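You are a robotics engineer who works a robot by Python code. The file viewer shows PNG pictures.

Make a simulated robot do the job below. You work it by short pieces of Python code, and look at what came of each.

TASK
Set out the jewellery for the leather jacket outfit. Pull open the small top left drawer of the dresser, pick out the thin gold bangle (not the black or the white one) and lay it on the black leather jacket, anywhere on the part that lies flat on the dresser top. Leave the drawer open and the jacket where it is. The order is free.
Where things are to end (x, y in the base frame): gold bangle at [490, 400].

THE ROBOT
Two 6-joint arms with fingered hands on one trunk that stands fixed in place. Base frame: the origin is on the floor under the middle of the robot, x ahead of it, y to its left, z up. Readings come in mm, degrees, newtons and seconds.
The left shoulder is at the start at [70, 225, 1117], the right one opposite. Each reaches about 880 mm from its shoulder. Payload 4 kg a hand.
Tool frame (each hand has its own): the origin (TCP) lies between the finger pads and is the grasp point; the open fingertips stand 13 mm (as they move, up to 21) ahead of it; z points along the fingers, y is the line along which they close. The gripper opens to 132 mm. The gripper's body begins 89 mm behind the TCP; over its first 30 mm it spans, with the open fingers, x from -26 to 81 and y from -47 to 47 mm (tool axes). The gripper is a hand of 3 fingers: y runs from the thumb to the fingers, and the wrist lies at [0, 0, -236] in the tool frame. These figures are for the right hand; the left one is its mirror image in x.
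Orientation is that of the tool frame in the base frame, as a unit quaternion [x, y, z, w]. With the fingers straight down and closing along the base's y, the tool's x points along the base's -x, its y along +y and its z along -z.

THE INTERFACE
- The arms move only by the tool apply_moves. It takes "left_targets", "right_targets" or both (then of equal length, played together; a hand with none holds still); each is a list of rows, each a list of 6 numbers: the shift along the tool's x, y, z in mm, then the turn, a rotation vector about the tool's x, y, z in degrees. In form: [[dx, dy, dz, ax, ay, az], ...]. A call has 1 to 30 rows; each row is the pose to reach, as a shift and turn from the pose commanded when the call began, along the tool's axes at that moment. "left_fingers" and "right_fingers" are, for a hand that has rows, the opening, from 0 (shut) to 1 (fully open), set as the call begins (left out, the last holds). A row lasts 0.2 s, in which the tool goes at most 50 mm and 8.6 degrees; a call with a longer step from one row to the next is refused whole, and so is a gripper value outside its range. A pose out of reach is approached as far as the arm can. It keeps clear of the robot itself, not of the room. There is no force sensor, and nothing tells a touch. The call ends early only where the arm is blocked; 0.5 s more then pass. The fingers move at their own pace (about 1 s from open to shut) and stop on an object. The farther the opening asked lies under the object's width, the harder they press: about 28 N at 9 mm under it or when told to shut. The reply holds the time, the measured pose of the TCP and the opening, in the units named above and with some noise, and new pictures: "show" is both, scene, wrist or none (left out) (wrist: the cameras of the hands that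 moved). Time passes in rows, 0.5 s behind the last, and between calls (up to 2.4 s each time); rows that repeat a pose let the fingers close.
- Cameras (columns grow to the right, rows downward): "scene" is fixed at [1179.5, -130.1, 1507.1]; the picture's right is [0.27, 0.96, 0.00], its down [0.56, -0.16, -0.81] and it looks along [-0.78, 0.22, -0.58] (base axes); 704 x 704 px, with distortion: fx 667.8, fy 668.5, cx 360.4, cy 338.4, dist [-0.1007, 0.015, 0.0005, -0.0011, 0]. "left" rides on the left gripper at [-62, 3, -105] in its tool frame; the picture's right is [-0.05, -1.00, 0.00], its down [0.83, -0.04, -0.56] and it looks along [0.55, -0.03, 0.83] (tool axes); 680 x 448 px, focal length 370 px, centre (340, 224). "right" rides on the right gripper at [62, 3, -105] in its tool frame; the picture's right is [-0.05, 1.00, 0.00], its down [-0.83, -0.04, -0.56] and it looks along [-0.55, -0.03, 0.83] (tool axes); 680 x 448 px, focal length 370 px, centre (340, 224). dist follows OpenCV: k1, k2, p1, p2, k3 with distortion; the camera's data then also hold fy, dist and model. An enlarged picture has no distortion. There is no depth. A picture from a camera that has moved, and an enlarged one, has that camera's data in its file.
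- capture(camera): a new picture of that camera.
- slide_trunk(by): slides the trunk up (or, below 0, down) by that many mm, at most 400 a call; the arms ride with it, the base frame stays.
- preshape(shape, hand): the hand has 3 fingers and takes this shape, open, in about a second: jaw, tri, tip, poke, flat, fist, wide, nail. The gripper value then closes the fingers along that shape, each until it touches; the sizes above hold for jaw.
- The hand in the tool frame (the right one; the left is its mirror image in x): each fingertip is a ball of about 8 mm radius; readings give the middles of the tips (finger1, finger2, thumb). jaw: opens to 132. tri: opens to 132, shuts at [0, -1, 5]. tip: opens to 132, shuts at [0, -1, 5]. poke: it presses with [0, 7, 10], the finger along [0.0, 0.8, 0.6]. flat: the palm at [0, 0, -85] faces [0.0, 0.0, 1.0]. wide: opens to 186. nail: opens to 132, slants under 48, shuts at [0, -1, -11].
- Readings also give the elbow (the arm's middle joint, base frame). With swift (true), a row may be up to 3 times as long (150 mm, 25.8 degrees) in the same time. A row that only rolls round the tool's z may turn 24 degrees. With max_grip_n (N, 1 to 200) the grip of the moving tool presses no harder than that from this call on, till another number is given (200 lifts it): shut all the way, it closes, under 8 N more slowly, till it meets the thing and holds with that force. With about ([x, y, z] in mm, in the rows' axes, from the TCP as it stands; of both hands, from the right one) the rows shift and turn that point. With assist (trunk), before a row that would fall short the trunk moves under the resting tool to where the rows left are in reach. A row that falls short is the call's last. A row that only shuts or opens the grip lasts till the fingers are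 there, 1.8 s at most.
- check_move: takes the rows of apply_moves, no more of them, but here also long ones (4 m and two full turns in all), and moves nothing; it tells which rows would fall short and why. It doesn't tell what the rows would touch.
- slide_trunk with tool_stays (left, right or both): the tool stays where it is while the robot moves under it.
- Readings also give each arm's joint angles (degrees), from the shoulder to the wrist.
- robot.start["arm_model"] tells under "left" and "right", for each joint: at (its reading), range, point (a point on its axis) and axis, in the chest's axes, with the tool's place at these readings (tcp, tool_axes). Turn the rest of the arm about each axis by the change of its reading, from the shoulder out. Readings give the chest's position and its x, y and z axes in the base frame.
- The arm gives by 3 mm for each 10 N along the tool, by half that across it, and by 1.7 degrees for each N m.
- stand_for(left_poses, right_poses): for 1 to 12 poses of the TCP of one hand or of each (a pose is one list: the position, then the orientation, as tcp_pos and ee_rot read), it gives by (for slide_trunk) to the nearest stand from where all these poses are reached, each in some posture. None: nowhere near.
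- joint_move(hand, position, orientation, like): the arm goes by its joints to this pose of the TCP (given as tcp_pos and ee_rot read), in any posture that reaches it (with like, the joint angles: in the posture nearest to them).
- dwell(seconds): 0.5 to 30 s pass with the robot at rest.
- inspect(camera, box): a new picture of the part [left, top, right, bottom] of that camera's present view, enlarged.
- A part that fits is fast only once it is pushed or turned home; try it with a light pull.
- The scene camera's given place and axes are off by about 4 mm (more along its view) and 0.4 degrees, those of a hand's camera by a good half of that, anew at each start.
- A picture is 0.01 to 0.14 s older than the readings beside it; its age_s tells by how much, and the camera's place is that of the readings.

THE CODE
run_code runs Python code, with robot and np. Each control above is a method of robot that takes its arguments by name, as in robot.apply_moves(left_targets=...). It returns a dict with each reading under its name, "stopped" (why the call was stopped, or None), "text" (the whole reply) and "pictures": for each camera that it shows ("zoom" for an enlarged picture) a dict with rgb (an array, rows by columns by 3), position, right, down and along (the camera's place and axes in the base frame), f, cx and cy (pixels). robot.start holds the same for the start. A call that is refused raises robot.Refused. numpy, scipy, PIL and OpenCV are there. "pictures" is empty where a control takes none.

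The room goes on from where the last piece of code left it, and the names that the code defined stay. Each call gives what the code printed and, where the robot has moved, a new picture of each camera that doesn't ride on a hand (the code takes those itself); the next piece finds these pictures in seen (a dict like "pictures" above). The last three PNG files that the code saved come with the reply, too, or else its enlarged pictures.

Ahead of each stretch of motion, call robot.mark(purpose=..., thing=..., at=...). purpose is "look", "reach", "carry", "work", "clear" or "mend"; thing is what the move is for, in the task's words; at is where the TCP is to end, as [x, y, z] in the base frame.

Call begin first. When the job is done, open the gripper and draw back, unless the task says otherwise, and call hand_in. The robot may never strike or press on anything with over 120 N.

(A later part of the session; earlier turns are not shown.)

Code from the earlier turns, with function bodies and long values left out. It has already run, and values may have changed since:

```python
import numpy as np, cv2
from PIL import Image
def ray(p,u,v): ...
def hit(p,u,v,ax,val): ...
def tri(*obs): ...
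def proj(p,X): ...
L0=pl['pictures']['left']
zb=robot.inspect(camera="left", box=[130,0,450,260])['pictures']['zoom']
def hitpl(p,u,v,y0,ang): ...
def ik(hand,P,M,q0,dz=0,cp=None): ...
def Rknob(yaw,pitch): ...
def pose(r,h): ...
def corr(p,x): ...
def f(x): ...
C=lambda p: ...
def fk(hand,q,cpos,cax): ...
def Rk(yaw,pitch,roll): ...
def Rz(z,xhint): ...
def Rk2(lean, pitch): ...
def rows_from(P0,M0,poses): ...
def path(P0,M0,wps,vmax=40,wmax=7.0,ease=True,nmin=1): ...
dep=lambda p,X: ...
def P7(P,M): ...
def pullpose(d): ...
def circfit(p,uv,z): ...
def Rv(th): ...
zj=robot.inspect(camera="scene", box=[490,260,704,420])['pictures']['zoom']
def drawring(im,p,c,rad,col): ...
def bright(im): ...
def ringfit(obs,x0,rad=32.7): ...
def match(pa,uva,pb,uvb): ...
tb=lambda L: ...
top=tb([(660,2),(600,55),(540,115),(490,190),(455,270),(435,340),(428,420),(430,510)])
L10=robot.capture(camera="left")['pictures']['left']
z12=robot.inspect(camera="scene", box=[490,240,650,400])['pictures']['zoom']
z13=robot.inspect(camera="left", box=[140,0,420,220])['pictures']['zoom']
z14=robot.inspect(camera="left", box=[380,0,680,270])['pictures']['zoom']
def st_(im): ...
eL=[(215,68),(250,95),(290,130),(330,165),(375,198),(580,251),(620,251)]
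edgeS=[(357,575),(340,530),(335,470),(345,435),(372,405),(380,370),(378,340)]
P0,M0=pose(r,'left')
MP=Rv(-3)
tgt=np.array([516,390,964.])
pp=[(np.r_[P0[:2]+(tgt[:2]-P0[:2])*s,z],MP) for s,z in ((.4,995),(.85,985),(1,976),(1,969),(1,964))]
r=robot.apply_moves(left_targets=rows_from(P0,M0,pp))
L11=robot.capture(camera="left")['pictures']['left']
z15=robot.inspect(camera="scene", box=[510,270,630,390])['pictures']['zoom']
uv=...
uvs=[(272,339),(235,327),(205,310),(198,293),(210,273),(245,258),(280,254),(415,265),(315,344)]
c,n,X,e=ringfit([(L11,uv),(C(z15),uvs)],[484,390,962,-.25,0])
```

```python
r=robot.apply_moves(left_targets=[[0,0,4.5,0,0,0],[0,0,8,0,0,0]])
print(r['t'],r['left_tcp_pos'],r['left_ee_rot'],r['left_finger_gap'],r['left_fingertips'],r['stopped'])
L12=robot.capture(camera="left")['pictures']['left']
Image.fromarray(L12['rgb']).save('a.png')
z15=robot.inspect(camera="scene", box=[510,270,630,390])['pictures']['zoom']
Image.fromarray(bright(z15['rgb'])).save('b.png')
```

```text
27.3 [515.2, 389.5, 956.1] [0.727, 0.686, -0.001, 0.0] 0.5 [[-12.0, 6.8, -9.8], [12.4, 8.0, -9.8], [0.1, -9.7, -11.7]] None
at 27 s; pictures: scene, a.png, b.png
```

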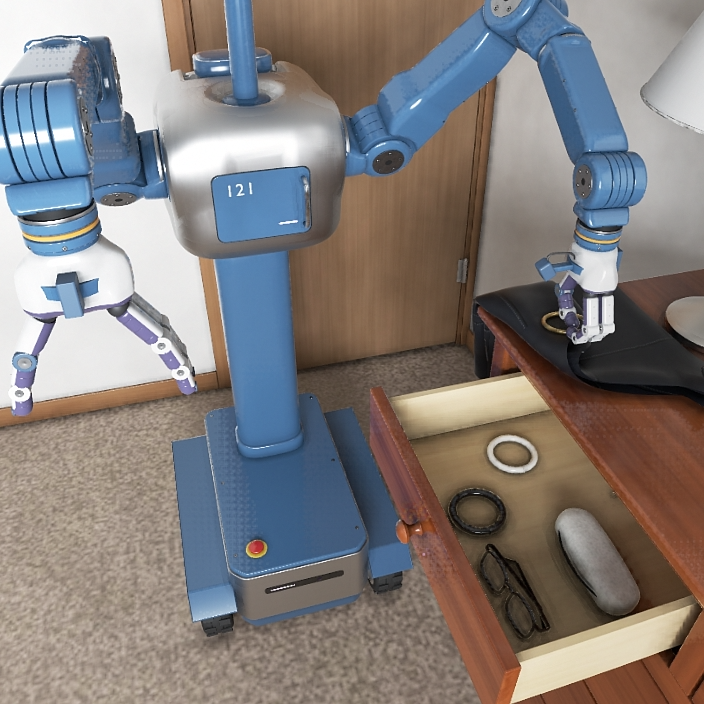

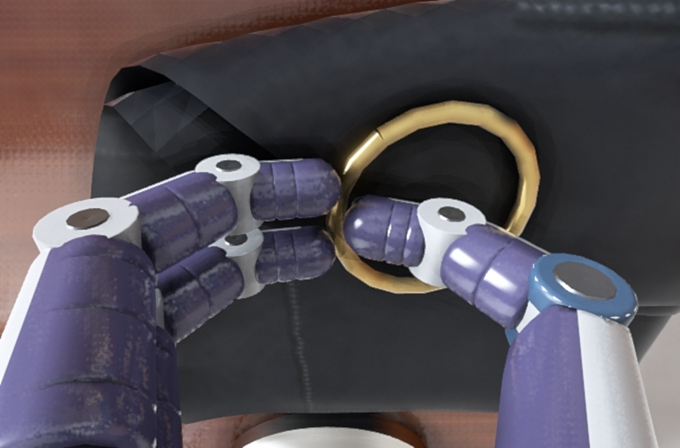

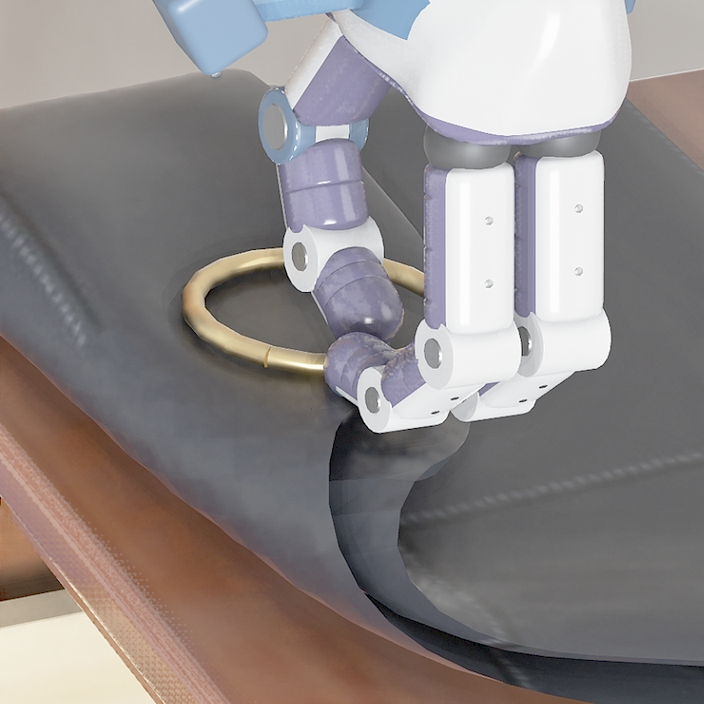

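```python
robot.mark(purpose="clear",thing="thin gold bangle",at=[540,300,1060])
r=robot.apply_moves(left_targets=[[0,0,0,0,0,0]],left_fingers=0.16)
print(r['t'],r['left_tcp_pos'],r['left_ee_rot'],r['left_finger_gap'],r['left_fingertips'],r['stopped'])
L13=robot.capture(camera="left")['pictures']['left']
Image.fromarray(L13['rgb']).save('a.png')
z15=robot.inspect(camera="scene", box=[510,270,630,390])['pictures']['zoom']
Image.fromarray(bright(z15['rgb'])).save('b.png')
```

```text
28.5 [514.9, 389.3, 956.2] [0.727, 0.686, -0.001, 0.0] 19.8 [[-12.2, 19.4, -11.2], [11.7, 18.5, -10.7], [0.1, -21.1, -10.2]] None
at 29 s; pictures: scene, a.png, b.png
```

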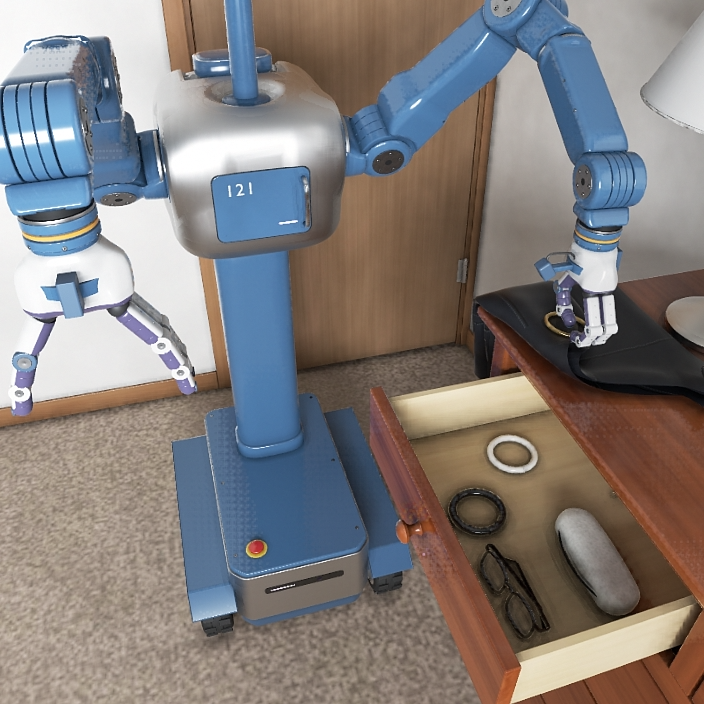

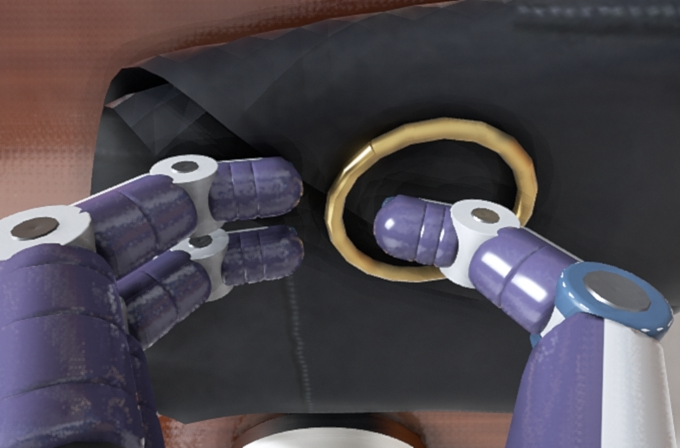

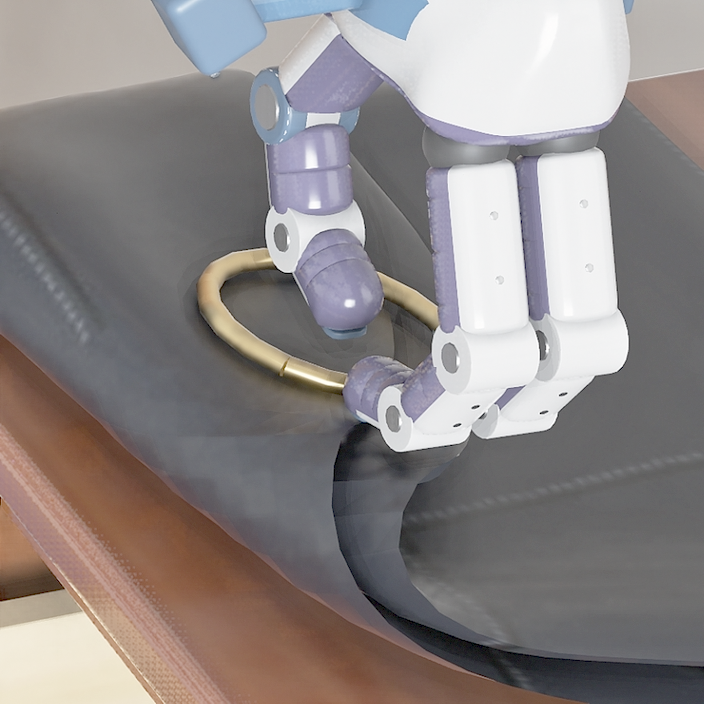

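```python
uv=[(371,148),(410,133),(455,128),(495,137),(520,160),(527,190),(345,175),(335,205),(340,240),(365,265),(400,274),(430,272)]
c,n,X,e=ringfit([(L13,uv)],[484,392,950,0,.2]); print(c,n,np.degrees(np.arccos(n[2])),e)
P0,M0=pose(r,'left')
pp=path(P0,M0,[(P0+[0,0,35],M0),(P0+[8,-25,80],M0),(np.array([540,300,1065.]),M0)],vmax=26)
print([p[0].round().tolist() for p in pp])
print(robot.check_move(left_targets=rows_from(P0,M0,pp))['text'])
r=robot.apply_moves(left_targets=rows_from(P0,M0,pp))
print(r['t'],r['left_tcp_pos'],r['left_finger_gap'],r['stopped'])
L14=robot.capture(camera="left")['pictures']['left']
Image.fromarray(L14['rgb']).save('a.png')
z16=robot.inspect(camera="scene", box=[510,270,630,390])['pictures']['zoom']
Image.fromarray(bright(z16['rgb'])).save('b.png')
```

```text
[485.671248   395.47173675 951.44614244] [-0.02633777  0.15784936  0.9871119 ] 9.208727697807937 0.6580090118608227
[[515.0, 389.0, 972.0], [515.0, 388.0, 999.0], [520.0, 374.0, 1025.0], [525.0, 356.0, 1043.0], [532.0, 333.0, 1056.0], [537.0, 312.0, 1063.0], [540.0, 300.0, 1065.0]]
every row is in reach
left fingertips at the last pose, as now bent (base frame): [[559.0, 287.0, 1075.0], [560.0, 311.0, 1075.0], [521.0, 301.0, 1075.0]]
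30.3 [539.2, 299.6, 1062.1] 19.9 None
at 30 s; pictures: scene, a.png, b.png
```

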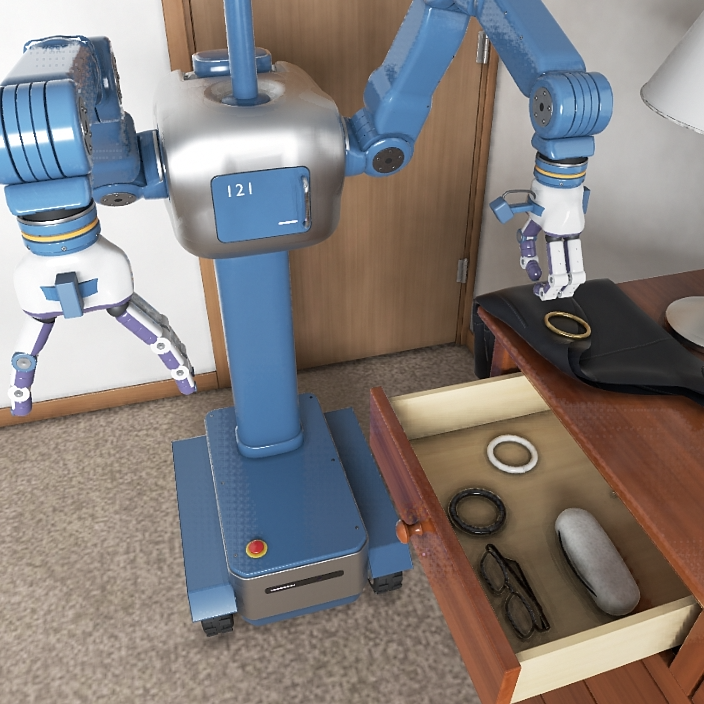

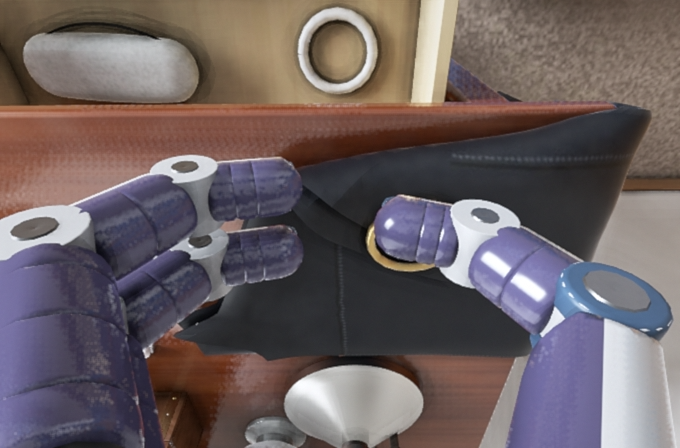

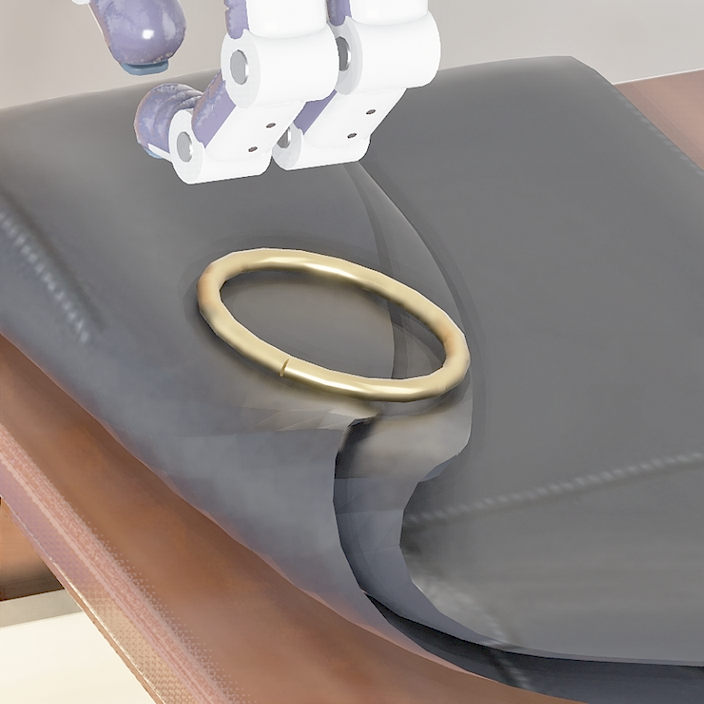

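```python
P0,M0=pose(r,'left')
end=np.array([545,245,1085.])
pp=path(P0,M0,[(end,M0)],vmax=18)
robot.mark(purpose="clear",thing="thin gold bangle",at=end.tolist())
r=robot.apply_moves(left_targets=rows_from(P0,M0,pp),left_fingers=1.0)
print(r['t'],r['left_tcp_pos'],r['left_finger_gap'],r['stopped'])
L15=robot.capture(camera="left")['pictures']['left']
Image.fromarray(L15['rgb']).save('a.png')
z17=robot.inspect(camera="scene", box=[510,270,630,390])['pictures']['zoom']
Image.fromarray(bright(z17['rgb'])).save('b.png')
uvs=[(285,367),(240,340),(212,310),(210,283),(235,263),(280,259),(330,268),(390,290),(435,320),(457,355),(445,380),(400,390),(340,384)]
print(ringfit([(C(z17),uvs)],[486,395,951,0,.15])[:2])
print(proj(L15,[486,395,951]))
```

```text
31.7 [548.5, 245.7, 1086.1] 130.7 None
(array([484.27345116, 395.35841822, 950.92036202]), array([-0.01758047,  0.16638645,  0.98590389]))
[412.63096143 273.4193557 ]
at 32 s; pictures: scene, a.png, b.png
```

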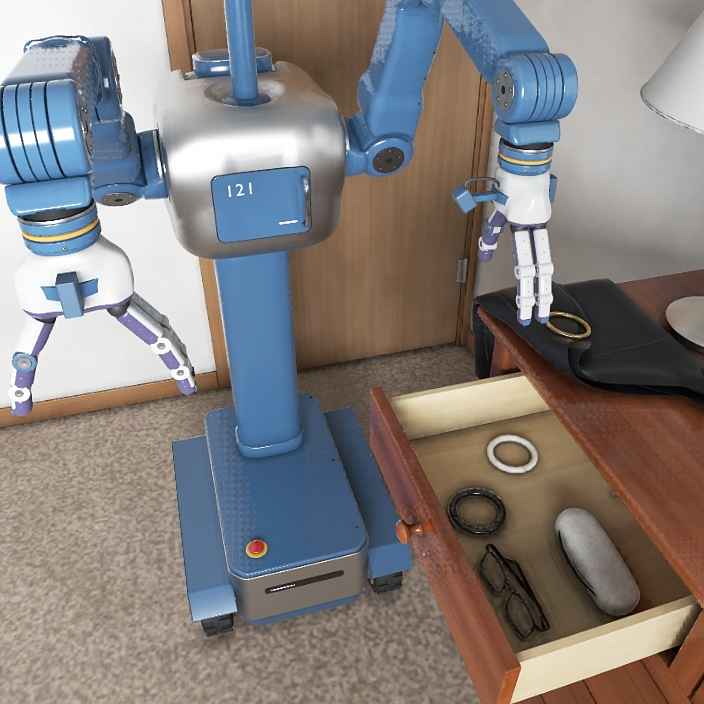

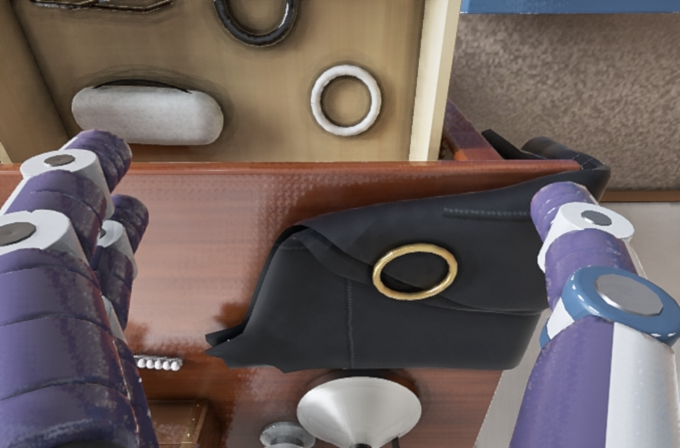

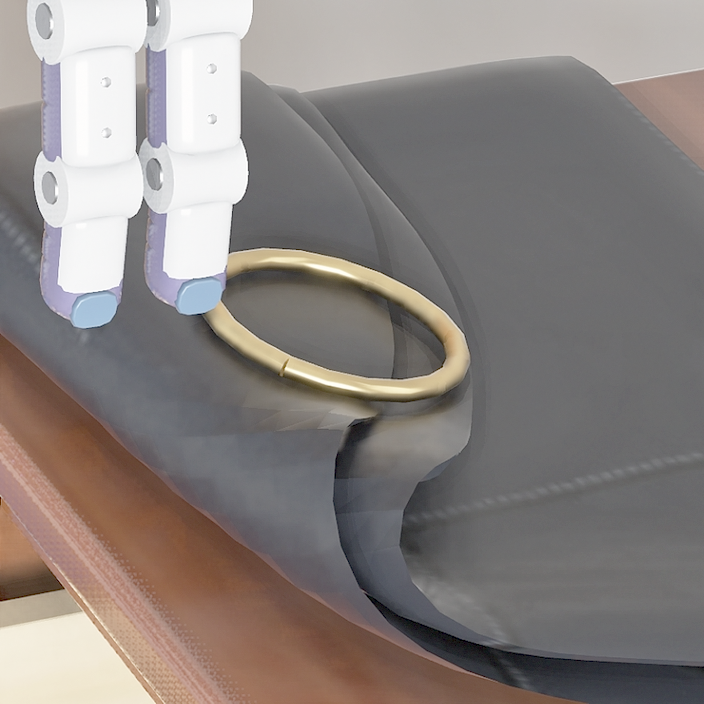

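Request:
hand_in()

```text
Handed in.
```

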